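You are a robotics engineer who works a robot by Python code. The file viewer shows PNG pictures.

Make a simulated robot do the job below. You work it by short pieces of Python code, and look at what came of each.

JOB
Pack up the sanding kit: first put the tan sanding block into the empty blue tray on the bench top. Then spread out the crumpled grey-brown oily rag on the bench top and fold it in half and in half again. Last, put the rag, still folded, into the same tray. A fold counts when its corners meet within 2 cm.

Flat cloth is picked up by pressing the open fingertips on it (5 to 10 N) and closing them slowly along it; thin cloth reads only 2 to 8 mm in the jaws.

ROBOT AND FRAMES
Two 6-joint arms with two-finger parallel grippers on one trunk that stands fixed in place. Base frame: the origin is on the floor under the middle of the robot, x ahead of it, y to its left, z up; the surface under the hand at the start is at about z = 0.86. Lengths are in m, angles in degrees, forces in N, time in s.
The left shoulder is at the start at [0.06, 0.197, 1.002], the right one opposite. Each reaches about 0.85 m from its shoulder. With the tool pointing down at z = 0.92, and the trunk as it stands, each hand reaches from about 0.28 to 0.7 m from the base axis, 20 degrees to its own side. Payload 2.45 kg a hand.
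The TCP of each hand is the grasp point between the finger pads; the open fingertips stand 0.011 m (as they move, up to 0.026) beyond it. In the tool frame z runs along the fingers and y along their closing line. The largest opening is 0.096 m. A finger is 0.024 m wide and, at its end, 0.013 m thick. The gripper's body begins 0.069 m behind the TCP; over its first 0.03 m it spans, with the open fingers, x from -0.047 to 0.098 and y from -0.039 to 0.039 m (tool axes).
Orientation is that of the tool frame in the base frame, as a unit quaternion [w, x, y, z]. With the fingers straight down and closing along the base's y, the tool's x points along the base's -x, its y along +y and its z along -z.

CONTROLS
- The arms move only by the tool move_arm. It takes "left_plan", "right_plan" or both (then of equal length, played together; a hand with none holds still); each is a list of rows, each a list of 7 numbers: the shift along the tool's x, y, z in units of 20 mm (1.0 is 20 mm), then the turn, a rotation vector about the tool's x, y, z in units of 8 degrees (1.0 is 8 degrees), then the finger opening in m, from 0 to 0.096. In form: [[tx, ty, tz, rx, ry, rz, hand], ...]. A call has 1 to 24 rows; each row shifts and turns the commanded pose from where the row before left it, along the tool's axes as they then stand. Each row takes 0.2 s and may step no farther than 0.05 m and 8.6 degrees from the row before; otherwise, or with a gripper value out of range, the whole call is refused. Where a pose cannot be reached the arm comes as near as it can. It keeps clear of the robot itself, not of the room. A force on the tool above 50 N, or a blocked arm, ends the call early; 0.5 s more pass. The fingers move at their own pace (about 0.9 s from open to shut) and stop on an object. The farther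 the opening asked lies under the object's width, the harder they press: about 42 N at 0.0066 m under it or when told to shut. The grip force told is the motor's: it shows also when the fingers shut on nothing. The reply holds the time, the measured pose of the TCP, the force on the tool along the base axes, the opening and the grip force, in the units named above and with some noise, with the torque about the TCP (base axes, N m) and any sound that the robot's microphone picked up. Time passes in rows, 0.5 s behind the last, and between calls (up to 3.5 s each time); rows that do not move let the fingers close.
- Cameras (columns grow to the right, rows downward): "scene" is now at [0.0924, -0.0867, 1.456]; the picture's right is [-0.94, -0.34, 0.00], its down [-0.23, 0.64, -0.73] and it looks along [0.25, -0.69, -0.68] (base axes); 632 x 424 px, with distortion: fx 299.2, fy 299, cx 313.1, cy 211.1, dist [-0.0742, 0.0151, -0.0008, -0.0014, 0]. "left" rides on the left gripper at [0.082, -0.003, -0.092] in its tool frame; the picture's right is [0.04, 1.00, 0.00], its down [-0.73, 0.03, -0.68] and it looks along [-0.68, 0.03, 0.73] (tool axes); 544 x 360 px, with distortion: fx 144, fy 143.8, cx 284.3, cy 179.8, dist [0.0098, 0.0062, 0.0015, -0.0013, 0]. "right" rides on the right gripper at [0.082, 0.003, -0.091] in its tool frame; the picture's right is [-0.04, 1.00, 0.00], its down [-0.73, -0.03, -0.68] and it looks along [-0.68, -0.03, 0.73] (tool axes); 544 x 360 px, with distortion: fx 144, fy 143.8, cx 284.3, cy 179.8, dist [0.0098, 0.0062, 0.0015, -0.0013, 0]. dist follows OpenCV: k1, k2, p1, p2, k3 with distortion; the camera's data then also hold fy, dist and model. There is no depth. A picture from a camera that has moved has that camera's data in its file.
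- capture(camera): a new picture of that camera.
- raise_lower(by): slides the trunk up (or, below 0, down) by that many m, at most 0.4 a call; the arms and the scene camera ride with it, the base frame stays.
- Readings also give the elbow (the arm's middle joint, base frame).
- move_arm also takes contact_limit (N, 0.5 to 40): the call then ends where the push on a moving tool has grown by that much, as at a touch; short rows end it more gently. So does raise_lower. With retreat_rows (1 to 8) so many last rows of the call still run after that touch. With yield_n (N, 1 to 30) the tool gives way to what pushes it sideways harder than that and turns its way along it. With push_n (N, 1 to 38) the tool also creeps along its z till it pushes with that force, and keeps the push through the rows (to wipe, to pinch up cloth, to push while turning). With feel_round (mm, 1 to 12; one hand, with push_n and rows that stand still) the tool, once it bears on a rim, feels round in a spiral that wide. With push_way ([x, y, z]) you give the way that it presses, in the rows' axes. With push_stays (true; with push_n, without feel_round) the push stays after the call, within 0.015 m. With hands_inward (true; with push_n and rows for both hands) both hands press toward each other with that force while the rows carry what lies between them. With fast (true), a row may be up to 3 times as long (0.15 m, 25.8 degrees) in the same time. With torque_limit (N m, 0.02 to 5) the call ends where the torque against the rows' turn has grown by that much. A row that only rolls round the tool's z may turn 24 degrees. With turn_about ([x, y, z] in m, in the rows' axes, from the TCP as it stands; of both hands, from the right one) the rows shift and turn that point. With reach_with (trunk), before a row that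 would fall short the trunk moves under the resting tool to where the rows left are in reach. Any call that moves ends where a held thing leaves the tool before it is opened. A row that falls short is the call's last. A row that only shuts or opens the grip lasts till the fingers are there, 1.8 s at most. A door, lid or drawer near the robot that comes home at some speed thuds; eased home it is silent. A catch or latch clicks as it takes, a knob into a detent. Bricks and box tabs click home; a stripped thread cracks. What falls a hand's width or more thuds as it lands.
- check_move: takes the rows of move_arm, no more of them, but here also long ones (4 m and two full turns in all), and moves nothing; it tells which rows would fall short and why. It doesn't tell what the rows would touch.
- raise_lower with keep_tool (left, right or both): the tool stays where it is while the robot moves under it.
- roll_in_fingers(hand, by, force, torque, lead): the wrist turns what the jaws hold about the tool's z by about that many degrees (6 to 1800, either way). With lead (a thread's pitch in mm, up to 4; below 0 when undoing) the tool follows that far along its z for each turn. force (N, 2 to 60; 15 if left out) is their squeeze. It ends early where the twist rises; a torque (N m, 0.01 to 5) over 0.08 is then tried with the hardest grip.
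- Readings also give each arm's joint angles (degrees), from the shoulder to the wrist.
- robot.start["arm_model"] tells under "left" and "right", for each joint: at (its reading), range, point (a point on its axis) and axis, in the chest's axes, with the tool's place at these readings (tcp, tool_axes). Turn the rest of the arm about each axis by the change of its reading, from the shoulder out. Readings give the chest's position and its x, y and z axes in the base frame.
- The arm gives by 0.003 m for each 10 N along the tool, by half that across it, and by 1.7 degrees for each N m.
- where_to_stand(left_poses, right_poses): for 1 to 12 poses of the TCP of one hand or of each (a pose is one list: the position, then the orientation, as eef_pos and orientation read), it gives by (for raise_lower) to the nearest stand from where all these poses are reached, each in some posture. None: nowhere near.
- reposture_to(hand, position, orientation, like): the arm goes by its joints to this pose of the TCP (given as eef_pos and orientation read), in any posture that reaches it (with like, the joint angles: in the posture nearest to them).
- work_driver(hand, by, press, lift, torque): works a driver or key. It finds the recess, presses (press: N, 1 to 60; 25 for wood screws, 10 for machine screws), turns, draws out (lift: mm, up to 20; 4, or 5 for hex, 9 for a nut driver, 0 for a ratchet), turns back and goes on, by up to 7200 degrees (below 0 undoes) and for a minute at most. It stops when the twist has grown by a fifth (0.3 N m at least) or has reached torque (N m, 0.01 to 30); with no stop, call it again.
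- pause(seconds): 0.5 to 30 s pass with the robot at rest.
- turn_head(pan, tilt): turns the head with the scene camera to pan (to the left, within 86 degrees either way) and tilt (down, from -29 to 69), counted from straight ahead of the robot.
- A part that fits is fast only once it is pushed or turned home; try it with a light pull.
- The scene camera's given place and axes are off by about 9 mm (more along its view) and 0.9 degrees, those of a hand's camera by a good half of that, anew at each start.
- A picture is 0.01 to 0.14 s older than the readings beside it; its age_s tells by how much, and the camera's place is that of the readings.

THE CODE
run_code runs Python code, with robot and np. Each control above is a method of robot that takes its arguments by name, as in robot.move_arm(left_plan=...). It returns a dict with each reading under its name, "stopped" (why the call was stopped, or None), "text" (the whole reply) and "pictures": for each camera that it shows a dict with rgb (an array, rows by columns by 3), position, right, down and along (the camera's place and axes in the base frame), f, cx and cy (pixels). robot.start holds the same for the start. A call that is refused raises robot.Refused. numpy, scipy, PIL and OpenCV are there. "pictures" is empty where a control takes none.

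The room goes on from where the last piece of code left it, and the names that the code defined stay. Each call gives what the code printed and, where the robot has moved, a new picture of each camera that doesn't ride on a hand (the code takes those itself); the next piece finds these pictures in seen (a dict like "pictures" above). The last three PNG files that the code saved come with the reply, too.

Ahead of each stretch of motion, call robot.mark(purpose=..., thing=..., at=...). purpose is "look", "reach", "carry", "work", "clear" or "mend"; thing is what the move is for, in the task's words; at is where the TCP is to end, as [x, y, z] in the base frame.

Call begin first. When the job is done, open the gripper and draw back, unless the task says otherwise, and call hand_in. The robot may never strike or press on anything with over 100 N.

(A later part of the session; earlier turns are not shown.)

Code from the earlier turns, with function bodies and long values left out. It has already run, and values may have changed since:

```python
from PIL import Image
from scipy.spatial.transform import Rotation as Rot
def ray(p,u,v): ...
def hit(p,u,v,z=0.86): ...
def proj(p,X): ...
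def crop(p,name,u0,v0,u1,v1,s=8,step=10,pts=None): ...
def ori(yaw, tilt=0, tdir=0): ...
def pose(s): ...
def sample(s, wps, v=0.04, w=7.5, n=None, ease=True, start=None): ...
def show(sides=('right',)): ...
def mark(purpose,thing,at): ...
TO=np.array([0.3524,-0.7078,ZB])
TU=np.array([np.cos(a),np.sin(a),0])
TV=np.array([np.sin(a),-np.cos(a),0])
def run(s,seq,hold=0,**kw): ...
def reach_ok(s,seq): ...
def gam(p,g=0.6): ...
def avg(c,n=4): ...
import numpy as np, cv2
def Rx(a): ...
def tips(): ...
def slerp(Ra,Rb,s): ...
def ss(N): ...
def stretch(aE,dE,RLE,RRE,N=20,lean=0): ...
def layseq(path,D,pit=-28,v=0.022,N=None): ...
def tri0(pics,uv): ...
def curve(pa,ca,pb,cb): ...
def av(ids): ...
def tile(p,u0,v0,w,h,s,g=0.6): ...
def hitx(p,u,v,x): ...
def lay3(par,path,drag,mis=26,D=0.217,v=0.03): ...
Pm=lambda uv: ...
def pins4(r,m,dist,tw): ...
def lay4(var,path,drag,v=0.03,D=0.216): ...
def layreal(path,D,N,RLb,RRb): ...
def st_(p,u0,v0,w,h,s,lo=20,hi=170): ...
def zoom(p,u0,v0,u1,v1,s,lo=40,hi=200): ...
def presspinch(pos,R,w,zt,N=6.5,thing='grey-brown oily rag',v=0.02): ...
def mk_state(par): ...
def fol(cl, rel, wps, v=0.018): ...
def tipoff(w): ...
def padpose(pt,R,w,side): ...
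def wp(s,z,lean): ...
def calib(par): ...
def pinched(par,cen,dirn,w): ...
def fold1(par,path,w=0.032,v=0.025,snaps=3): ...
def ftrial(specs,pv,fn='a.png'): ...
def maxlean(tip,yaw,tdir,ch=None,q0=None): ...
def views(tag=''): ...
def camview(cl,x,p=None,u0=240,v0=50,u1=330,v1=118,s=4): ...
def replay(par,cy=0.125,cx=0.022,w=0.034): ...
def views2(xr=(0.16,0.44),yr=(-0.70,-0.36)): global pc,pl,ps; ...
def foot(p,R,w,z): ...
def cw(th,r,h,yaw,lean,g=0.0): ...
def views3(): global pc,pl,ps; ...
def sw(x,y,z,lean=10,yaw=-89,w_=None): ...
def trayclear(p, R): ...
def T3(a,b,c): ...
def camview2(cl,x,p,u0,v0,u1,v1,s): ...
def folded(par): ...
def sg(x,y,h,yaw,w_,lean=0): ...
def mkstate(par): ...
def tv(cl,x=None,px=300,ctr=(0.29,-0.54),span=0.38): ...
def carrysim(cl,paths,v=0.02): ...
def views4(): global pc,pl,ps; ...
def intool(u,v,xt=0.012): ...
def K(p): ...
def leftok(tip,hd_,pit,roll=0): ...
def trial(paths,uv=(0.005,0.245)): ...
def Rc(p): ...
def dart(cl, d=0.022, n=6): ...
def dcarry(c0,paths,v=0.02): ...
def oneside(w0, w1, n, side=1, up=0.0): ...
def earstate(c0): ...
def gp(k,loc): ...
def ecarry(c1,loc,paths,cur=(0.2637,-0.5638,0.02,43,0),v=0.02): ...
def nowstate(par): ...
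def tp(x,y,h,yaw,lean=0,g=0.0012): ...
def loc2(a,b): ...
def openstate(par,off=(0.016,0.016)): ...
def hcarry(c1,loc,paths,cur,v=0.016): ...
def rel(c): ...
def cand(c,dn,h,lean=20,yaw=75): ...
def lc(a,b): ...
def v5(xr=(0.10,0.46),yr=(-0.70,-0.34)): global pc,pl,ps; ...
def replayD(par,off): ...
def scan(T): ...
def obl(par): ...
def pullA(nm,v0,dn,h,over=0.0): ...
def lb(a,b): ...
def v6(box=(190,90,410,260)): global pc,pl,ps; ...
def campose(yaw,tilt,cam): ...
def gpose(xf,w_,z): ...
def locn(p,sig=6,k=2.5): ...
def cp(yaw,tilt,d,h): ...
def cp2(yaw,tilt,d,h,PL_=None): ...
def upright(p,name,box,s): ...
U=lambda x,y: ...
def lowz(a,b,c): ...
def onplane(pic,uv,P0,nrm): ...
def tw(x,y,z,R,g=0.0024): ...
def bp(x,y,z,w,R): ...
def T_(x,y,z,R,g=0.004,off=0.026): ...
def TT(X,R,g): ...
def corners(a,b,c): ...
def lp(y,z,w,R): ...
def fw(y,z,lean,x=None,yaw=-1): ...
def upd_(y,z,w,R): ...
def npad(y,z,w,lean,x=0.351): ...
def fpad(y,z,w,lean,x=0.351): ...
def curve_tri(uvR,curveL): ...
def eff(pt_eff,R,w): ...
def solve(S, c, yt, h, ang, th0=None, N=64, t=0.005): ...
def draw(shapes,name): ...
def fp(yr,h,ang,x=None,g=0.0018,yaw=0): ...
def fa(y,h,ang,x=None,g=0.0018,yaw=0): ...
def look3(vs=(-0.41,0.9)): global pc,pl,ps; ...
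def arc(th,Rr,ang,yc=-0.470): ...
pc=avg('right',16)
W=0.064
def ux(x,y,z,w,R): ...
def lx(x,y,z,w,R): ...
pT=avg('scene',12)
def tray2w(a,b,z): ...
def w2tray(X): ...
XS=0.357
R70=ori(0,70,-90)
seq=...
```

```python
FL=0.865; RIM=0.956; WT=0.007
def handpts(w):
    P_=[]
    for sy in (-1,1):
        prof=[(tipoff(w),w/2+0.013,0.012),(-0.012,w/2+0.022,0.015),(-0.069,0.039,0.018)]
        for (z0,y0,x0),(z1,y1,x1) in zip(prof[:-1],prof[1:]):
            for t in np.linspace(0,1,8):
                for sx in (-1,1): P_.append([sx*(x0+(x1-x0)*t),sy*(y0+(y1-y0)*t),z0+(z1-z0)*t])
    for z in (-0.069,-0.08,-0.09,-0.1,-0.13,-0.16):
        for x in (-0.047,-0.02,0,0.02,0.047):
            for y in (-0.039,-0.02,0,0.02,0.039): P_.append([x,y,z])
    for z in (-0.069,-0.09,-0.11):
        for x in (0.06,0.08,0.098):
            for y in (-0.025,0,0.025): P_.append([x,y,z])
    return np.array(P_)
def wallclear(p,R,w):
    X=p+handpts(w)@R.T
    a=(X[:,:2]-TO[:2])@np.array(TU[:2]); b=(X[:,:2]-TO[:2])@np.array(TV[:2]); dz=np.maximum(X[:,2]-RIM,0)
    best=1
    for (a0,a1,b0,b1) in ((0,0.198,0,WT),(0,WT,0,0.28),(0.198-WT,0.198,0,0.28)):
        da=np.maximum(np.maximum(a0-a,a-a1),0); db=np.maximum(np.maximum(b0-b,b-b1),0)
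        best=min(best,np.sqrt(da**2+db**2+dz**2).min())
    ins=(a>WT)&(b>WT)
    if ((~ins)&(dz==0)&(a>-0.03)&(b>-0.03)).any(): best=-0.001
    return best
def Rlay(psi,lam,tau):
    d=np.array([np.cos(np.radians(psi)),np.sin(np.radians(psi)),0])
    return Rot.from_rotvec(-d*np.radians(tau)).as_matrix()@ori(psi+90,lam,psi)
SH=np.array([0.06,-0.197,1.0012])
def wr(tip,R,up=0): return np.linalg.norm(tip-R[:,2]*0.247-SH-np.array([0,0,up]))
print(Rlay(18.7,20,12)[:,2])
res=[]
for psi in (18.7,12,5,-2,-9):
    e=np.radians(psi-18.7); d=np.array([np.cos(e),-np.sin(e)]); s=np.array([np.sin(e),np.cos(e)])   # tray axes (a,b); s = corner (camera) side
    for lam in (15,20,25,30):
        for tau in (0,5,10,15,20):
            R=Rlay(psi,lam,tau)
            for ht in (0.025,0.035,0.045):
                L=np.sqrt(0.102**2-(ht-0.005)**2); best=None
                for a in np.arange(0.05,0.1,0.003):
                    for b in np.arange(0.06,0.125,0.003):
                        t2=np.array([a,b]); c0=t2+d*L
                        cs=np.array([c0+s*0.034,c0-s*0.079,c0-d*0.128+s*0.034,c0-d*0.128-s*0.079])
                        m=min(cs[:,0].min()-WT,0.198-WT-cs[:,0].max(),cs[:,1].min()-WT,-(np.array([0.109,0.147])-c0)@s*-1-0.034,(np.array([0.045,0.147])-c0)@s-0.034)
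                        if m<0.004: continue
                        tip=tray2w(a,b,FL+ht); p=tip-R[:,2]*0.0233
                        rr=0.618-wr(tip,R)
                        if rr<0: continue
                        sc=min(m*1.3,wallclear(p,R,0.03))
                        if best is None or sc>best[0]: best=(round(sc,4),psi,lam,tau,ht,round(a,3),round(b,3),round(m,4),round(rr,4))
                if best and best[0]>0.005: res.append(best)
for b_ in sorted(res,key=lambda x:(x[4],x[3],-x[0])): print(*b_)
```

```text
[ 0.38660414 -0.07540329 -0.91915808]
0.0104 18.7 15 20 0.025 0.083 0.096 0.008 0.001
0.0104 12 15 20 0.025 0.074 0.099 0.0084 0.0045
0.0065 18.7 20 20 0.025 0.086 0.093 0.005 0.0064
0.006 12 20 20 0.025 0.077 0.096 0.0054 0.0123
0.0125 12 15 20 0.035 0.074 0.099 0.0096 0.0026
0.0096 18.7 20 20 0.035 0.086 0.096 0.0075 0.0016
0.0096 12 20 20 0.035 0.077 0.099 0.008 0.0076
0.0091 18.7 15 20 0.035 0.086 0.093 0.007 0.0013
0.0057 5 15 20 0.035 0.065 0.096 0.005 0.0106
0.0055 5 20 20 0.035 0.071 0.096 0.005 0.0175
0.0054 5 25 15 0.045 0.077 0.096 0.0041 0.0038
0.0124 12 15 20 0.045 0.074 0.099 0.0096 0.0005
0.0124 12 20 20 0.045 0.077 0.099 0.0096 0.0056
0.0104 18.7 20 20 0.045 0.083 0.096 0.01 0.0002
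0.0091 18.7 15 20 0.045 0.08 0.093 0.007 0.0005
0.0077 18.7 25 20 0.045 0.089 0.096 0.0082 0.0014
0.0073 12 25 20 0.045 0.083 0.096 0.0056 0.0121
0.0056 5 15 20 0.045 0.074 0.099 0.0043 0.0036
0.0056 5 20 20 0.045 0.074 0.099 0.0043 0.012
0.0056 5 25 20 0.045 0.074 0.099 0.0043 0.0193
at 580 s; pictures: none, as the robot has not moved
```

```python
GG=0.0034
def tp(X,psi,lam,g=None):
    R=ori(psi+90,lam,psi); return (np.array(X,float)-R[:,2]*0.0233,R,GG if g is None else g)
wps=[tp((0.357,-0.333,0.892),-90,63),tp((0.358,-0.358,0.938),-90,52),tp((0.362,-0.41,0.988),-89,42),tp((0.385,-0.51,1.055),-83,36)]
seq=sample('right',wps,v=0.02,w=4.5)
print(len(seq))
if reach_ok('right',seq):
    mark('carry','grey-brown oily rag',tray2w(0.075,0.05,0.93))
    r=run('right',seq)
pc=avg('right',8); pl=avg('left',8); ps=avg('scene',6)
crop(gam(pc,0.55),'a.png',200,30,400,240,5,10)
p,R=pose('right'); t_=p+R[:,2]*0.026
u=proj(ps,t_-np.array([0,0.02,0.05]))[0]; crop(gam(ps,0.7),'b.png',int(u[0]-55),int(u[1]-55),int(u[0]+55),int(u[1]+45),9,10)
u=proj(pl,t_-np.array([0,0.02,0.05]))[0]; print(u); crop(gam(pl,0.7),'c.png',int(u[0]-50),max(0,int(u[1]-50)),int(u[0]+50),int(u[1]+50),9,10)
```

```text
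16
right p [ 0.3817 -0.4959  1.0724] z [ 0.07 -0.58 -0.81] y [-0.1   0.8  -0.59] F [-0.5, 0.8, -0.4] w 0.0034 gf 13.7 q [13.5, -0.8, 0.0, 106.0, -59.1, 66.6, 0.2]
t 583.4 stopped None chest z 1.0012 ["right joints allow a turn about the tool's z of: [170.0, -170.0]"]
[247.80776675  27.03217457]
at 584 s; pictures: scene, a.png, b.png, c.png
```

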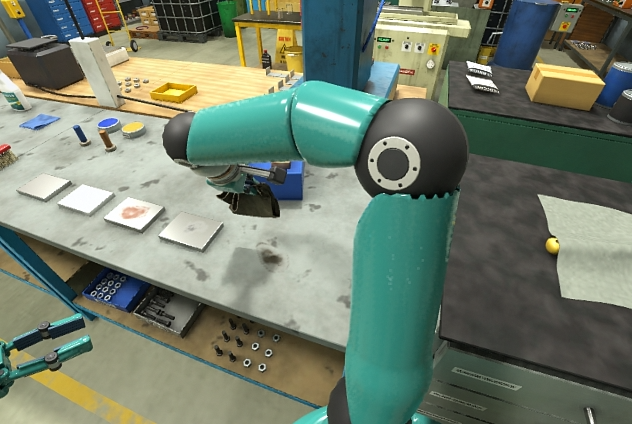

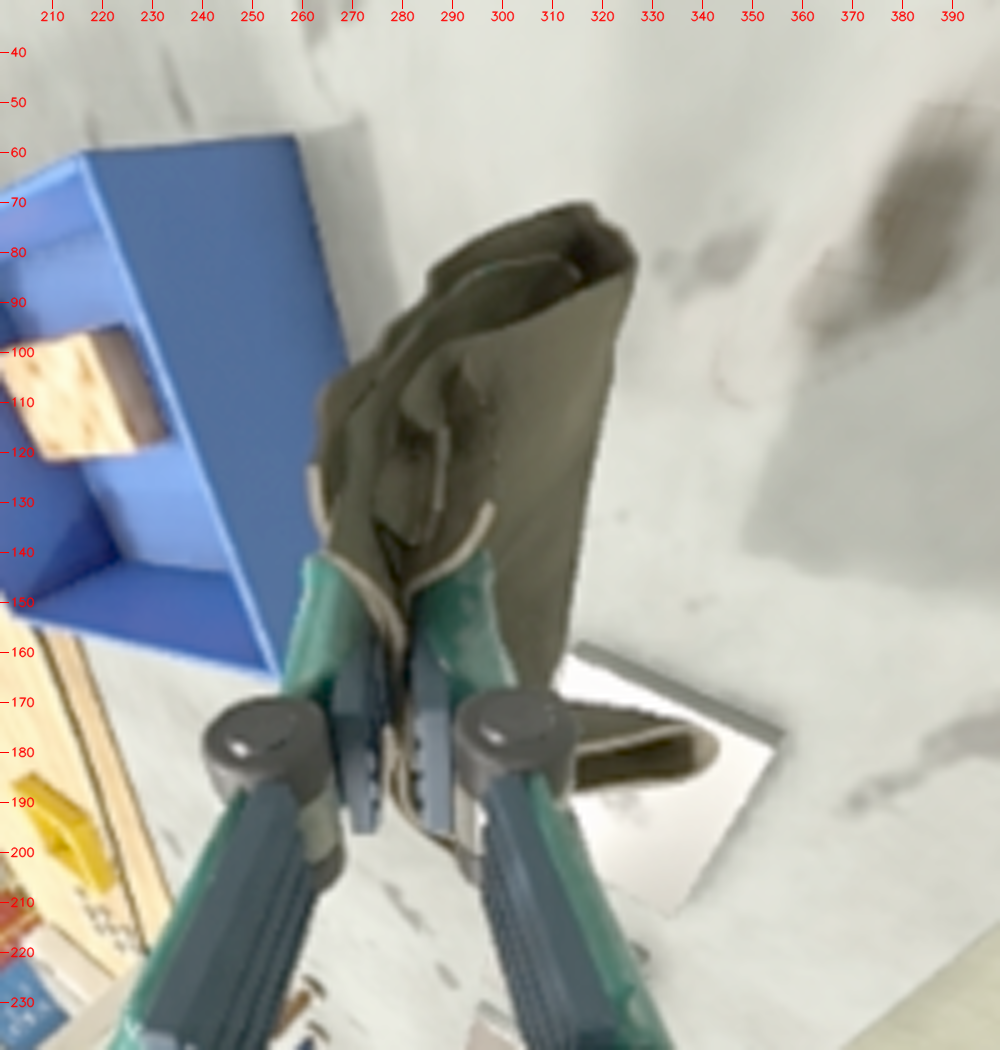

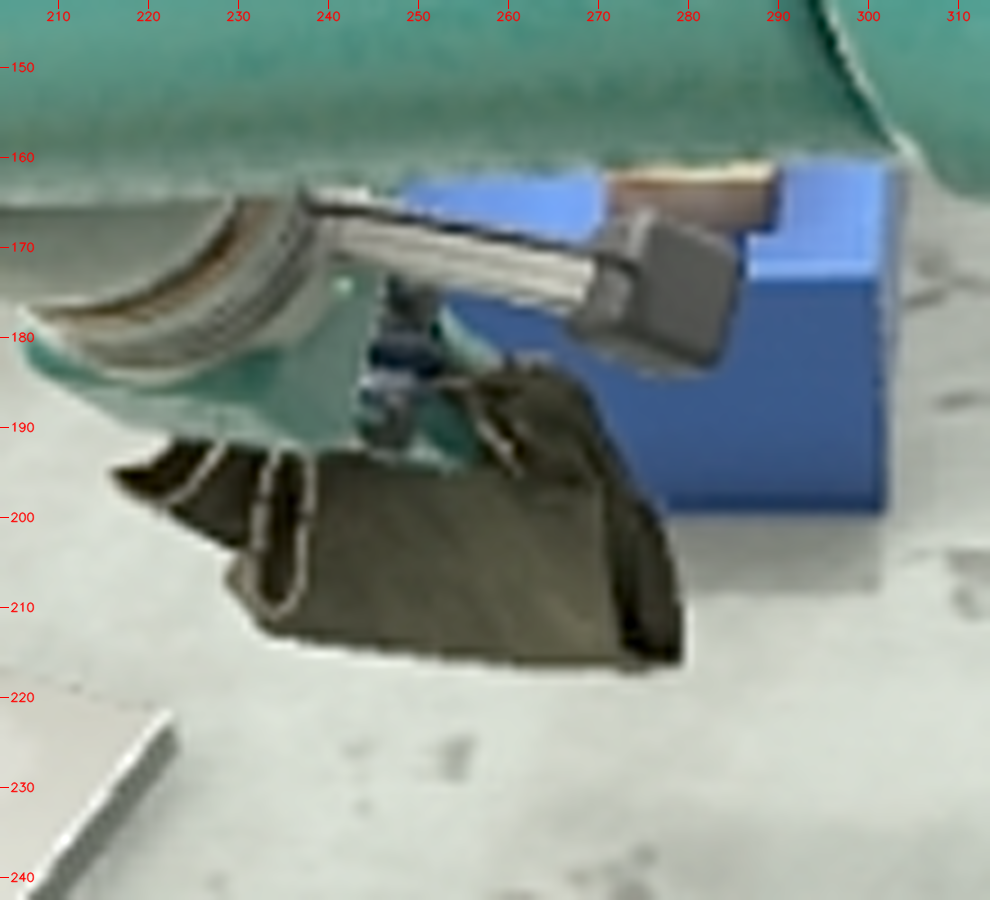

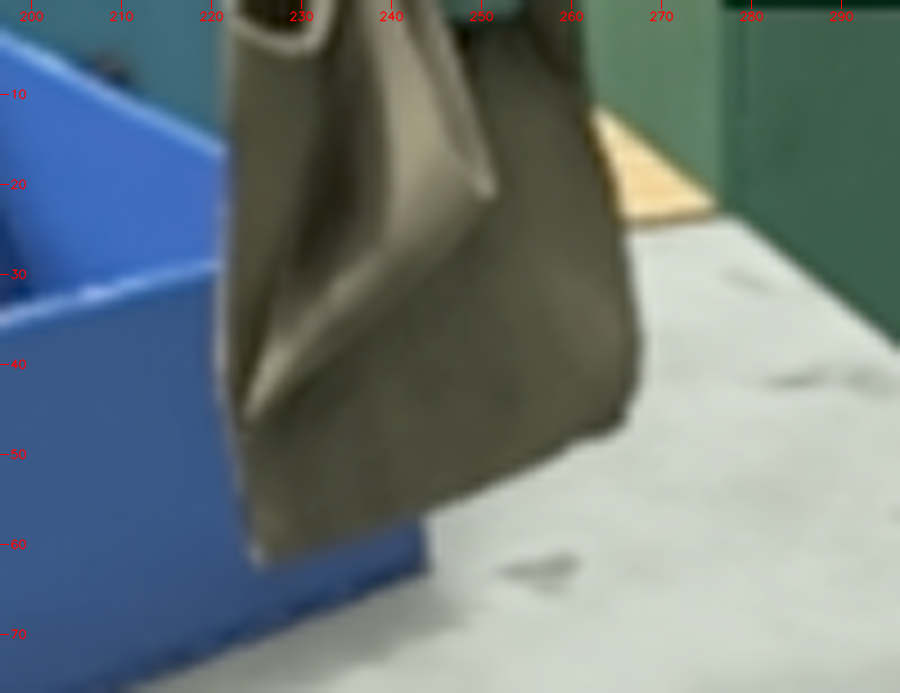

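```python
p,R=pose('right'); t_=p+R[:,2]*0.0233; print('tip',t_.round(4))
def rel(X):
    d=np.array([np.cos(np.radians(-83)),np.sin(np.radians(-83)),0]); l=np.array([-d[1],d[0],0]); X=np.array(X)-t_
    return 'fwd %.3f left %.3f up %.3f'%(X@d,X@l,X[2])
for k,v in {'K1':((343,179),(234.5,212),(251,21)),'K2':(None,(216,195),(222,3)),'K2b':(None,(221,198),(229,5)),'hingeK':((311,166),(233,212),(225,62)),'hingeKrl':((311,166),None,(225,62)),'kink':(None,(229,207),(224,46)),'crease-x':((322,75),(277,216),(266,46)),'B':((298,131),(261,195),None),'C':((262,123),(260,182),None)}.items():
    X,e=T3(*v); print(k,X,e,rel(X))
crop(gam(pl,0.7),'c.png',205,0,280,70,13,5)
crop(gam(ps,0.55),'b.png',210,175,285,225,13,5)
```

```text
tip [ 0.3833 -0.5095  1.0535]
K1 [0.4, -0.454, 1.028] 0.0043 fwd -0.053 left 0.023 up -0.026
K2 [0.445, -0.465, 1.049] 0.0012 fwd -0.037 left 0.067 up -0.005
K2b [0.433, -0.464, 1.046] 0.002 fwd -0.039 left 0.055 up -0.008
hingeK [0.459, -0.513, 0.955] 0.0076 fwd 0.013 left 0.075 up -0.099
hingeKrl [0.462, -0.511, 0.957] 0.0042 fwd 0.011 left 0.078 up -0.097
kink [0.452, -0.502, 0.983] 0.0028 fwd 0.001 left 0.069 up -0.071
crease-x [0.342, -0.525, 0.965] 0.0014 fwd 0.010 left -0.043 up -0.089
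B [0.362, -0.5, 1.044] 0.0034 fwd -0.012 left -0.020 up -0.010
C [0.378, -0.541, 1.041] 0.0038 fwd 0.031 left -0.009 up -0.013
at 584 s; pictures: c.png, b.png
```

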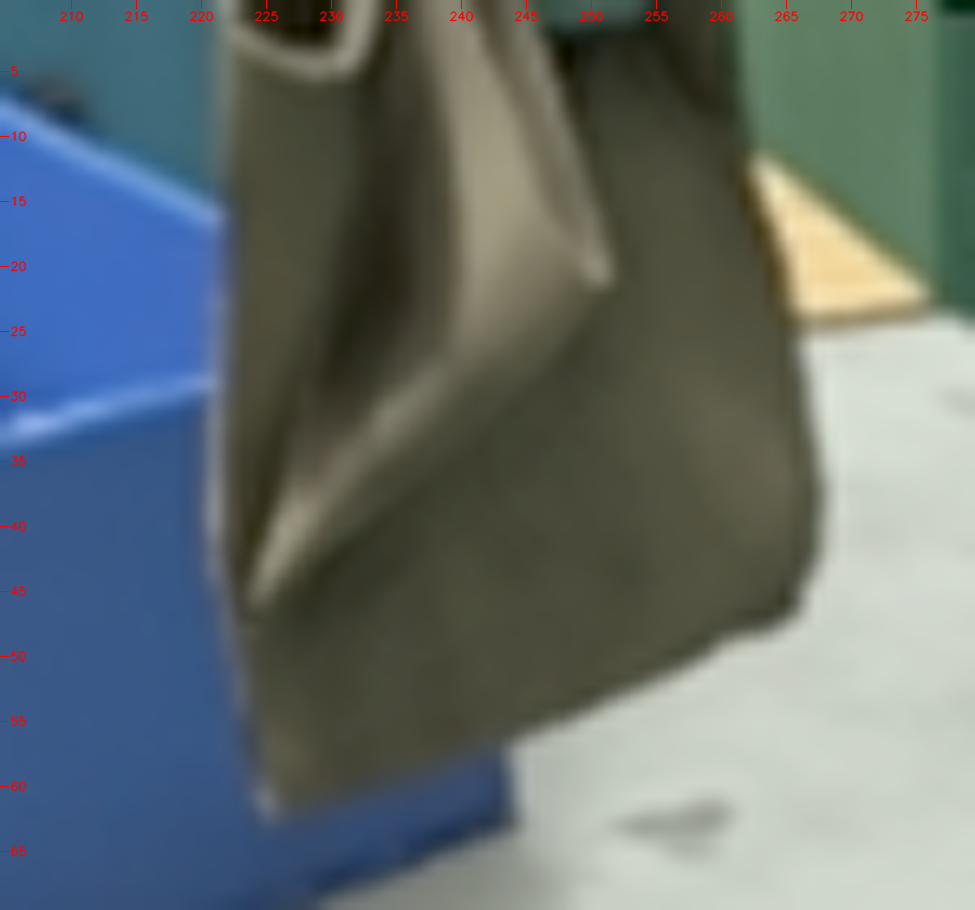

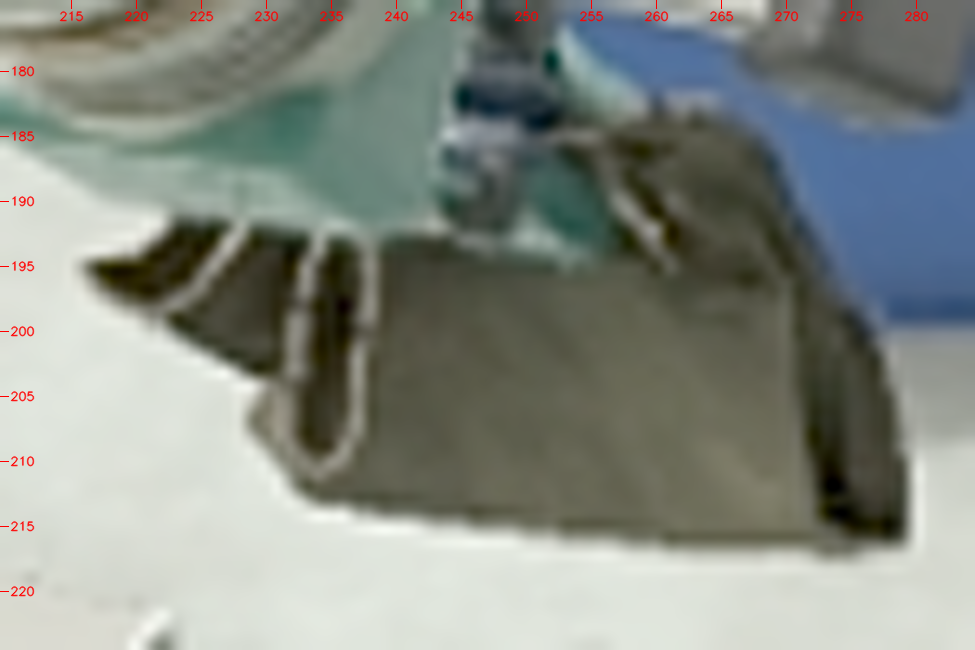

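```python
show()
PSI=-71.3
def tt(a,b,z,lam,g=None,psi=None): return tp(tray2w(a,b,z),PSI if psi is None else psi,lam,g)
wps=[tp((0.412,-0.60,1.085),-77,38),tt(0.085,0.01,1.088,41),tt(0.092,0.085,1.062,43),tt(0.094,0.112,1.02,43),tt(0.094,0.118,0.992,43)]
seq=sample('right',wps,v=0.022,w=4.5)
print(len(seq))
for s_ in seq:
    t_=s_[0]+s_[1][:,2]*0.0233; print(w2tray(t_).round(3),round(wr(t_-0*s_[1][:,2],s_[1]),3),round(wallclear(s_[0],s_[1],GG),3))
print(reach_ok('right',seq))
```

```text
right p [ 0.3817 -0.4959  1.0724] z [ 0.07 -0.58 -0.81] y [-0.1   0.8  -0.59] F [-0.5, 0.8, -0.4] w 0.0034 gf 13.7 q [13.5, -0.8, 0.0, 106.0, -59.1, 66.6, 0.2]
t 583.4 stopped None chest z 1.0012 ["right joints allow a turn about the tool's z of: [170.0, -170.0]"]
18
[ 0.093 -0.167  1.059] 0.439 0.187
[ 0.093 -0.147  1.068] 0.453 0.177
[ 0.092 -0.127  1.076] 0.467 0.169
[ 0.092 -0.107  1.082] 0.48 0.161
[ 0.091 -0.086  1.085] 0.492 0.151
[ 0.09  -0.065  1.086] 0.502 0.14
[ 0.088 -0.043  1.087] 0.513 0.13
[ 0.086 -0.022  1.087] 0.525 0.124
[ 0.085 -0.001  1.088] 0.537 0.121
[0.085 0.02  1.087] 0.55 0.12
[0.087 0.042 1.083] 0.563 0.118
[0.089 0.063 1.075] 0.576 0.117
[0.092 0.081 1.065] 0.585 0.117
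[0.093 0.095 1.052] 0.592 0.112
[0.094 0.107 1.033] 0.595 0.099
[0.094 0.114 1.013] 0.595 0.088
[0.094 0.117 0.998] 0.593 0.081
[0.094 0.118 0.992] 0.592 0.076
True
at 584 s; pictures: scene
```

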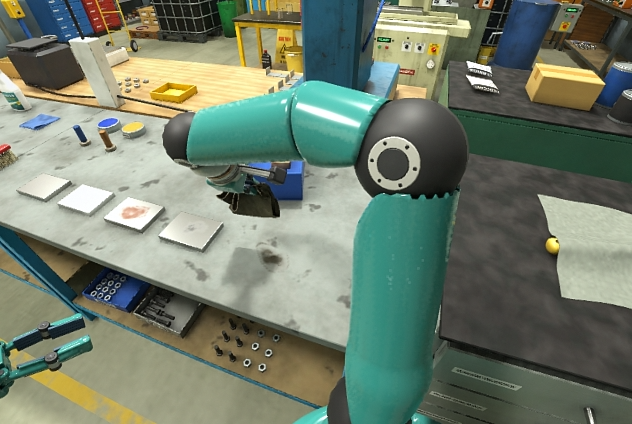

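```python
mark('carry','grey-brown oily rag',tray2w(0.07,0.045,0.935))
r=run('right',seq)
pc=avg('right',10); pl=avg('left',8); ps=avg('scene',6)
crop(gam(pc,0.55),'a.png',190,0,420,240,4,10)
crop(gam(ps,0.7),'b.png',215,110,325,210,9,10)
crop(gam(pl,0.7),'c.png',160,0,270,80,9,10)
```

```text
right p [ 0.4764 -0.7753  1.0096] z [ 0.22 -0.64 -0.73] y [-0.24  0.69 -0.68] F [-0.2, -0.8, -0.3] w 0.0034 gf 13.3 q [43.5, 36.2, 0.0, 48.7, -41.6, 45.5, -48.9]
t 587.5 stopped None chest z 1.0012 ["right joints allow a turn about the tool's z of: [220.0, -120.0]"]
at 588 s; pictures: scene, a.png, b.png, c.png
```

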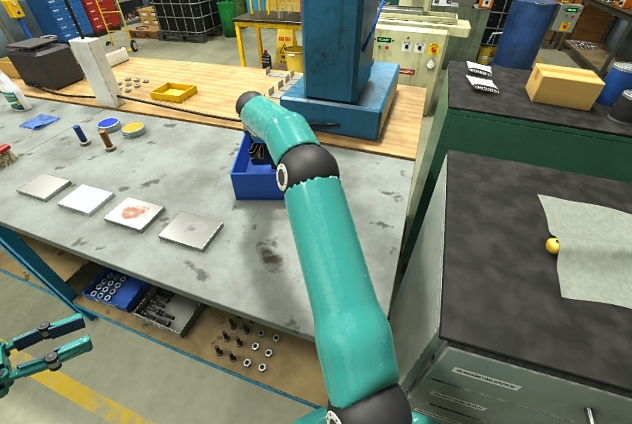

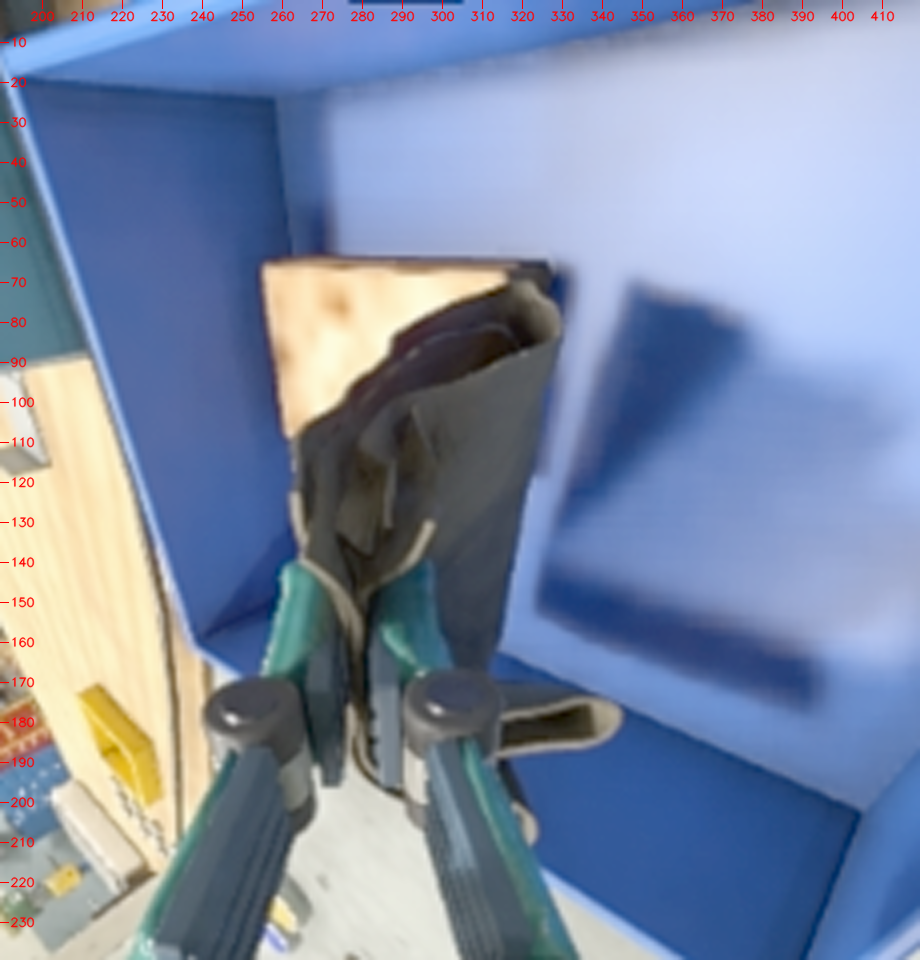

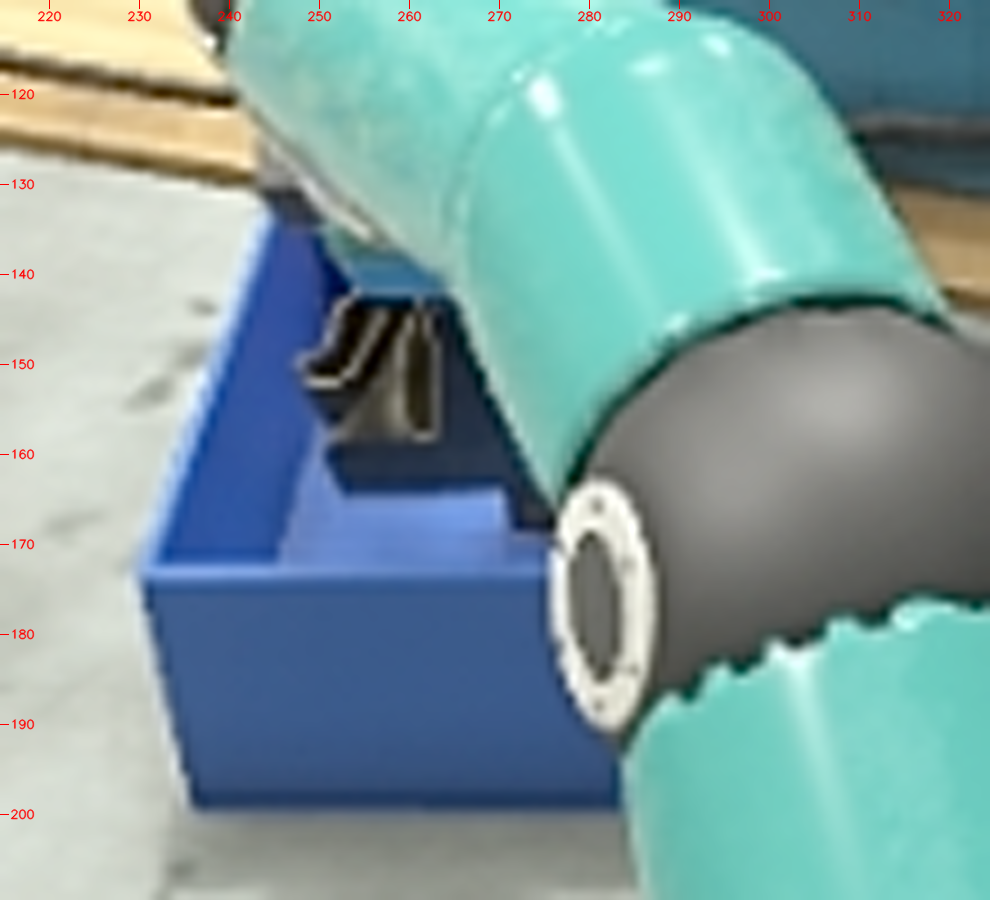

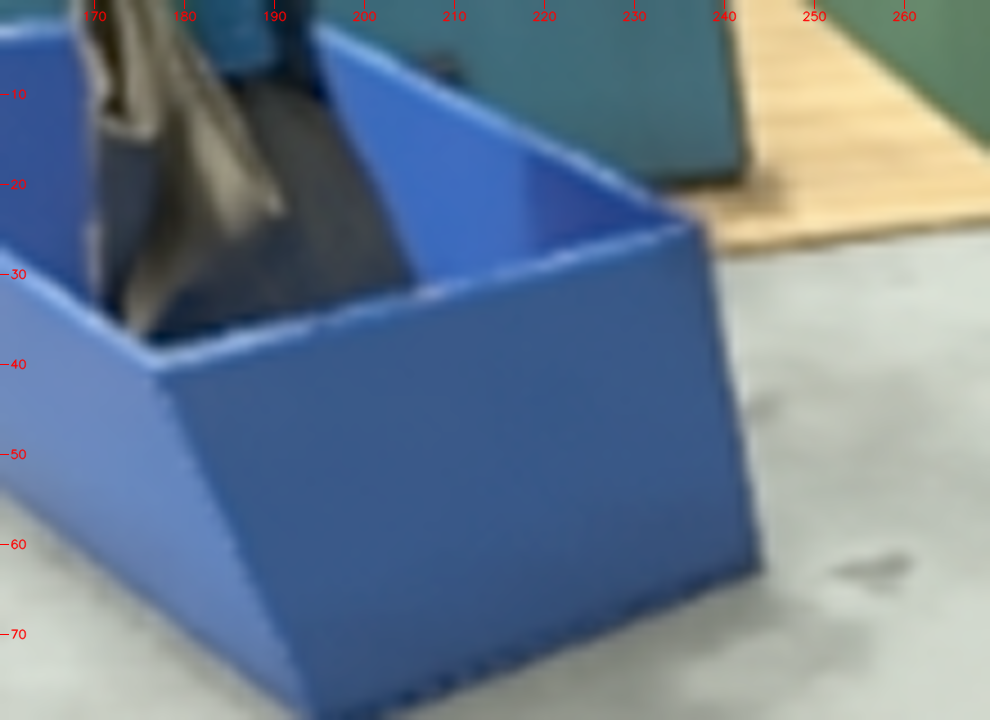

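```python
def overlay(P_,name,g=0.6,s=2):
    im=cv2.resize(np.asarray(gam(P_,g)['rgb']).astype(np.uint8),None,fx=s,fy=s,interpolation=cv2.INTER_CUBIC)
    def ln(A,B,col):
        X=np.linspace(A,B,40); uv=proj(P_,X)
        for q in uv[::2]:
            if abs(q).max()<2000: cv2.circle(im,(int(round((q[0]+.5)*s-.5)),int(round((q[1]+.5)*s-.5))),1,col,-1)
    for z,col in ((RIM,(255,0,0)),(FL,(255,255,0))):
        c=[tray2w(a,b,z) for a,b in ((WT,WT),(0.198-WT,WT),(0.198-WT,0.28-WT),(WT,0.28-WT))]
        for i in range(4): ln(c[i],c[(i+1)%4],col)
    ln(tray2w(0.045,0.147,FL),tray2w(0.109,0.147,FL),(0,255,0))
    Image.fromarray(im).save(name)
overlay(pc,'a.png')
print('block nr bottom',w2tray(hit(pc,327,65,0.865)).round(4),'top',w2tray(hit(pc,317,66,0.892)).round(4),'far',w2tray(hit(pc,255,65.5,0.892)).round(4))
print('floor NL',w2tray(hit(pc,405,203,0.865)).round(4),'floor FR',w2tray(hit(pc,258,24,0.865)).round(4))
print('tri floor FR',w2tray(tri0([pc,pT],[(258,24),(301,149)])[0]).round(4),'block',w2tray(tri0([pc,pT],[(327,65),(290,168.5)])[0]).round(4))
```

```text
block nr bottom [0.0475 0.1561 0.865 ] top [0.0463 0.1532 0.892 ] far [0.0483 0.2625 0.892 ]
floor NL [0.1957 0.0073 0.865 ] floor FR [0.0045 0.2761 0.865 ]
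tri floor FR [0.0094 0.2654 0.8699] block [0.0477 0.1623 0.8539]
at 588 s; pictures: a.png
```

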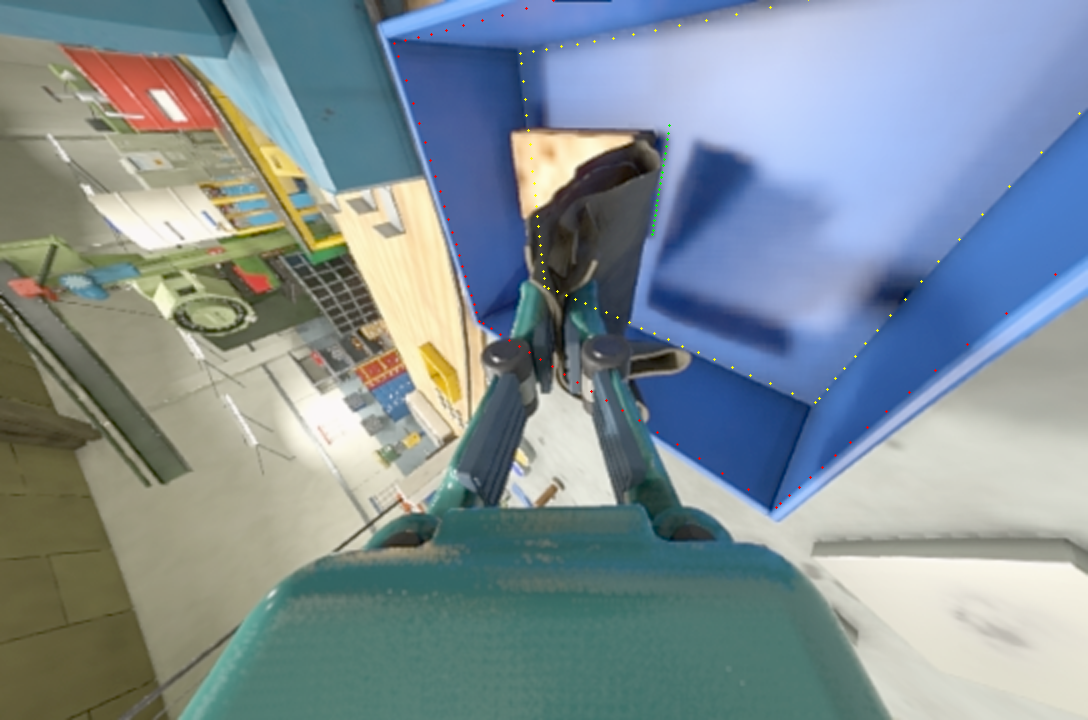

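```python
def lay(th,a,lam,Rr=0.097,g=None): return tt(a,0.143-Rr*np.cos(np.radians(th)),FL+0.005+Rr*np.sin(np.radians(th)),lam,g)
wps=[tt(0.097,0.126,0.978,43),lay(81,0.098,43),lay(68,0.098,39),lay(55,0.095,33),lay(44,0.087,27)]
seq=sample('right',wps,v=0.009,w=3)
for s_ in seq+[lay(33,0.075,21),lay(25,0.066,17)]:
    t_=s_[0]+s_[1][:,2]*0.0233; print(w2tray(t_).round(3),round(wr(t_,s_[1]),3),round(wallclear(s_[0],s_[1],GG),3))
if reach_ok('right',seq):
    mark('carry','grey-brown oily rag',lay(25,0.066,17)[0])
    r=run('right',seq)
pc=avg('right',10); pl=avg('left',8); ps=avg('scene',6)
crop(gam(pc,0.55),'a.png',190,10,400,250,4,10)
crop(gam(ps,0.7),'b.png',215,110,325,210,9,10)
crop(gam(pl,0.7),'c.png',160,0,270,80,9,10)
```

```text
[0.096 0.122 0.989] 0.596 0.075
[0.097 0.125 0.981] 0.596 0.07
[0.098 0.127 0.972] 0.596 0.064
[0.098 0.128 0.965] 0.595 0.059
[0.098 0.121 0.963] 0.595 0.055
[0.098 0.11  0.961] 0.59 0.05
[0.098 0.102 0.958] 0.589 0.045
[0.097 0.093 0.953] 0.59 0.04
[0.094 0.086 0.948] 0.591 0.034
[0.091 0.079 0.943] 0.593 0.029
[0.088 0.075 0.939] 0.595 0.025
[0.087 0.073 0.937] 0.596 0.023
[0.075 0.062 0.923] 0.602 0.011
[0.066 0.055 0.911] 0.606 0.004
right p [ 0.4546 -0.739   0.957 ] z [ 0.15 -0.43 -0.89] y [-0.29  0.84 -0.46] F [-0.2, -0.5, -0.6] w 0.0034 gf 14.1 q [45.5, 37.5, 0.0, 48.9, -28.2, 55.4, -58.0]
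t 590.2 stopped None chest z 1.0012 ["right joints allow a turn about the tool's z of: [230.0, -110.0]"]
at 590 s; pictures: scene, a.png, b.png, c.png
```

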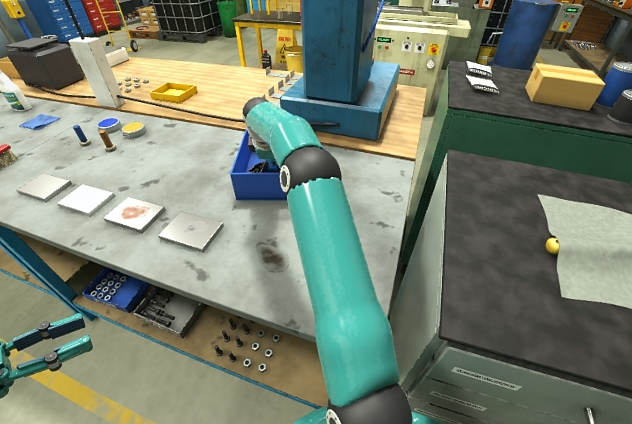

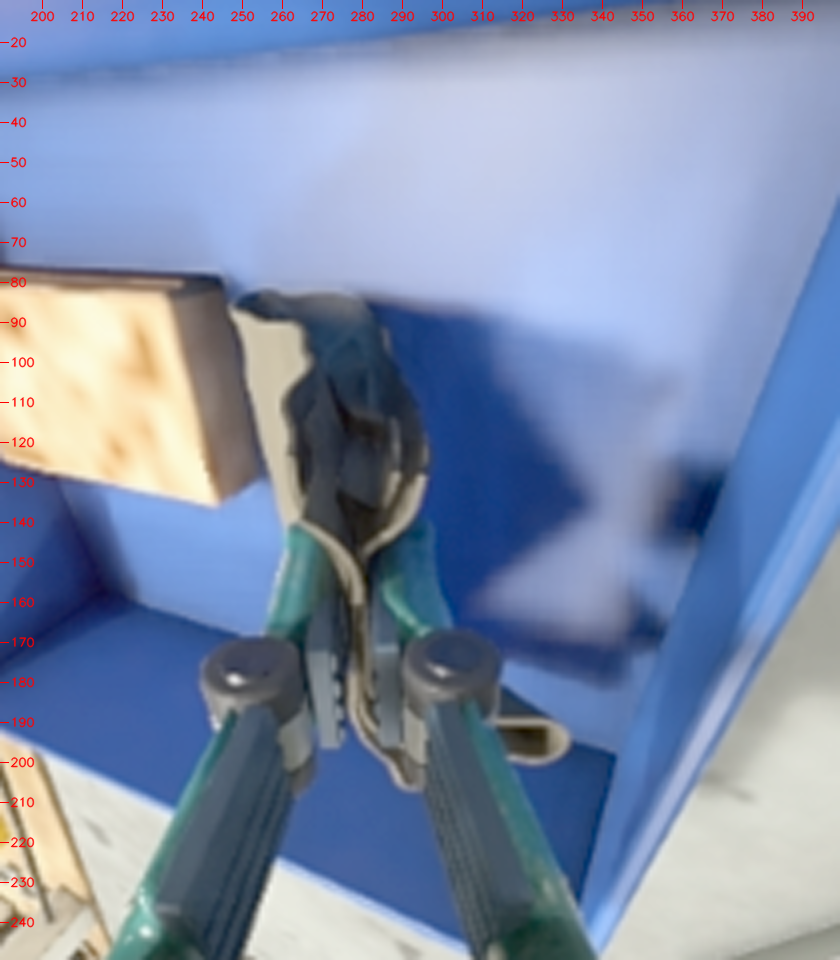

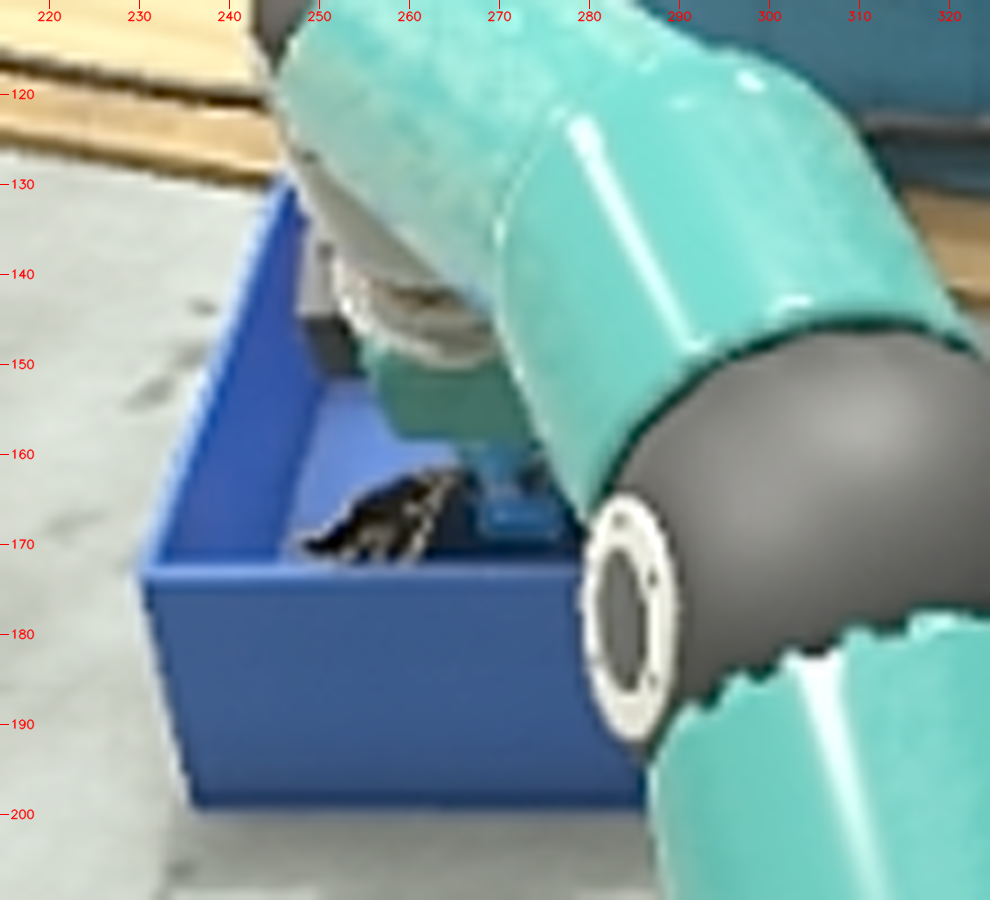

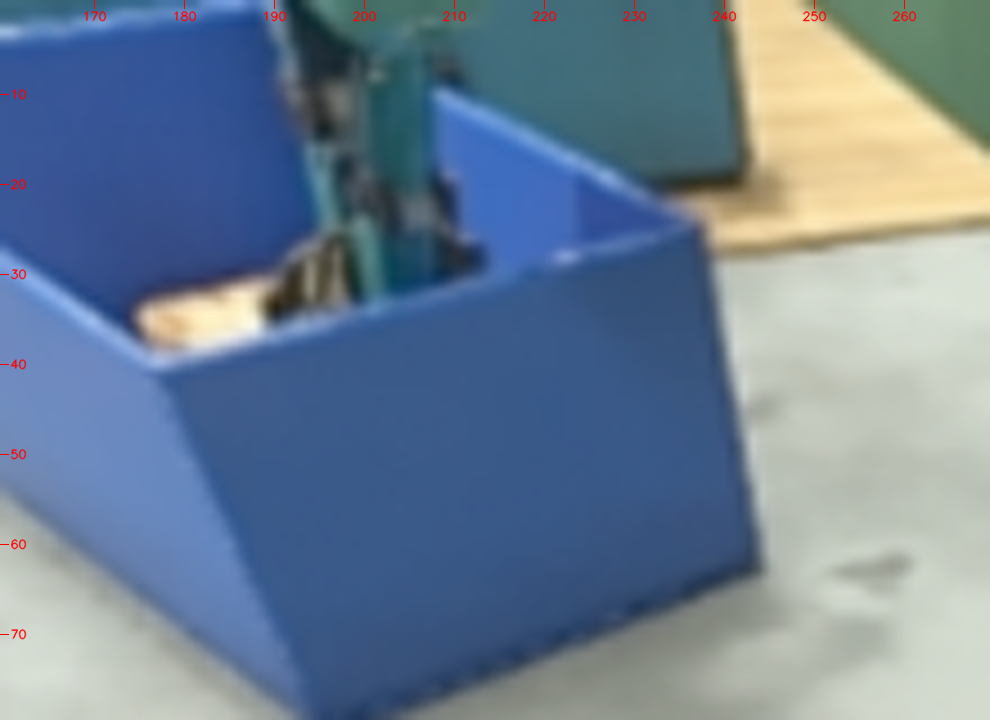

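```python
def k1pos(uv,rad=(0.055,0.06,0.065)):
    p,R=pose('right'); E=p+R@np.array([-0.012,0.001,0.002])
    o=np.array(pc['position']); d=ray(pc,*uv); d=d/np.linalg.norm(d)
    for r_ in rad:
        b=d@(E-o); disc=b*b-((E-o)@(E-o)-r_*r_)
        if disc>0: print(r_,w2tray(o+d*(b+np.sqrt(disc))).round(4))
k1pos((332,194))
print('K2'); k1pos((293,206))
print('crease',w2tray(hit(pc,247,85,0.872)).round(4),'block',w2tray(hit(pc,245,78.5,0.865)).round(4))
print('K2 scene',w2tray(tri0([pc,ps],[(293,206),(248,170)])[0]).round(4))
overlay(pc,'a.png')
```

```text
0.055 [0.127  0.0235 0.9279]
0.06 [0.132  0.0236 0.9231]
0.065 [0.1367 0.0238 0.9187]
K2
0.055 [0.1516 0.0591 0.9398]
0.06 [0.156  0.0604 0.9368]
0.065 [0.1603 0.0617 0.9338]
crease [0.0528 0.1476 0.872 ] block [0.0479 0.1544 0.865 ]
K2 scene [0.1635 0.061  0.9266]
at 590 s; pictures: a.png
```

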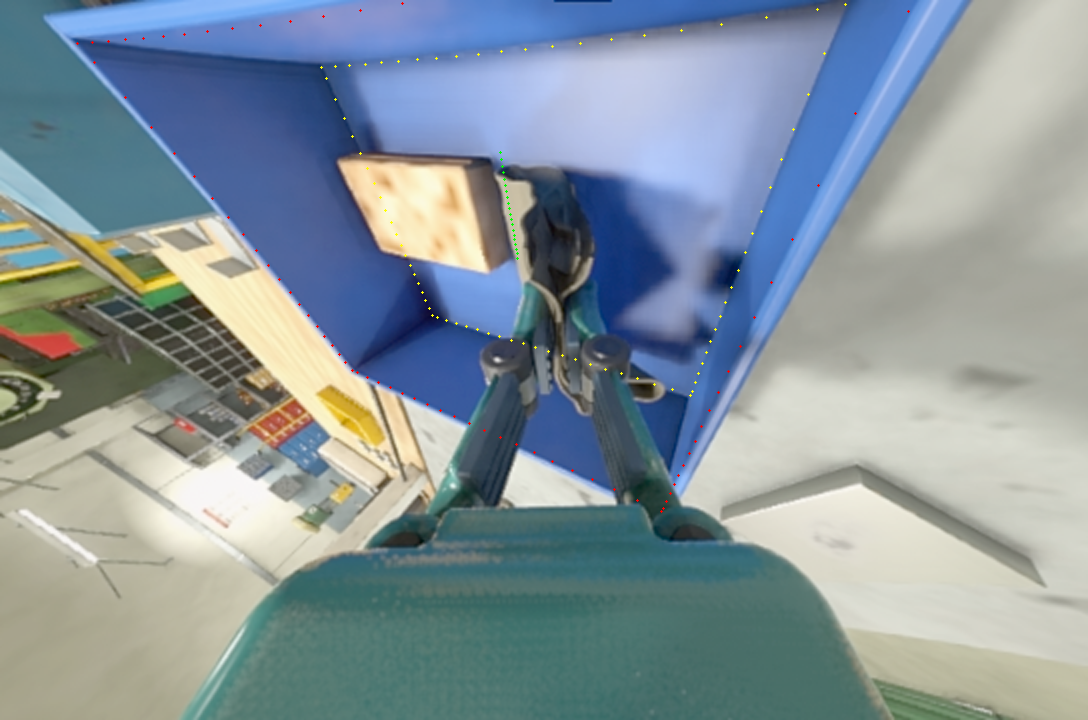

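```python
wps=[tt(0.083,0.066,FL+0.058,22),tt(0.079,0.0595,FL+0.046,18)]
seq=sample('right',wps,v=0.008,w=3)
for s_ in seq:
    t_=s_[0]+s_[1][:,2]*0.0233; print(w2tray(t_).round(3),round(wr(t_,s_[1]),3),round(wallclear(s_[0],s_[1],GG),3))
if reach_ok('right',seq):
    mark('carry','grey-brown oily rag',seq[-1][0])
    r=run('right',seq,contact_limit=5)
pc=avg('right',10); pl=avg('left',8); ps=avg('scene',6)
crop(gam(pc,0.55),'a.png',170,10,380,250,4,10)
overlay(pc,'b.png')
```

```text
[0.086 0.071 0.932] 0.597 0.019
[0.084 0.067 0.925] 0.603 0.015
[0.081 0.063 0.918] 0.607 0.01
[0.08  0.061 0.913] 0.609 0.007
[0.079 0.059 0.911] 0.61 0.006
right p [ 0.4453 -0.7311  0.9325] z [ 0.1  -0.3  -0.95] y [-0.31  0.9  -0.31] F [-0.8, 0.1, -0.4] w 0.0034 gf 13.3 q [47.3, 43.5, 0.0, 38.1, -21.4, 67.2, -64.4]
t 592.2 stopped None chest z 1.0012 ["right joints allow a turn about the tool's z of: [230.0, -100.0]"]
at 592 s; pictures: scene, a.png, b.png
```

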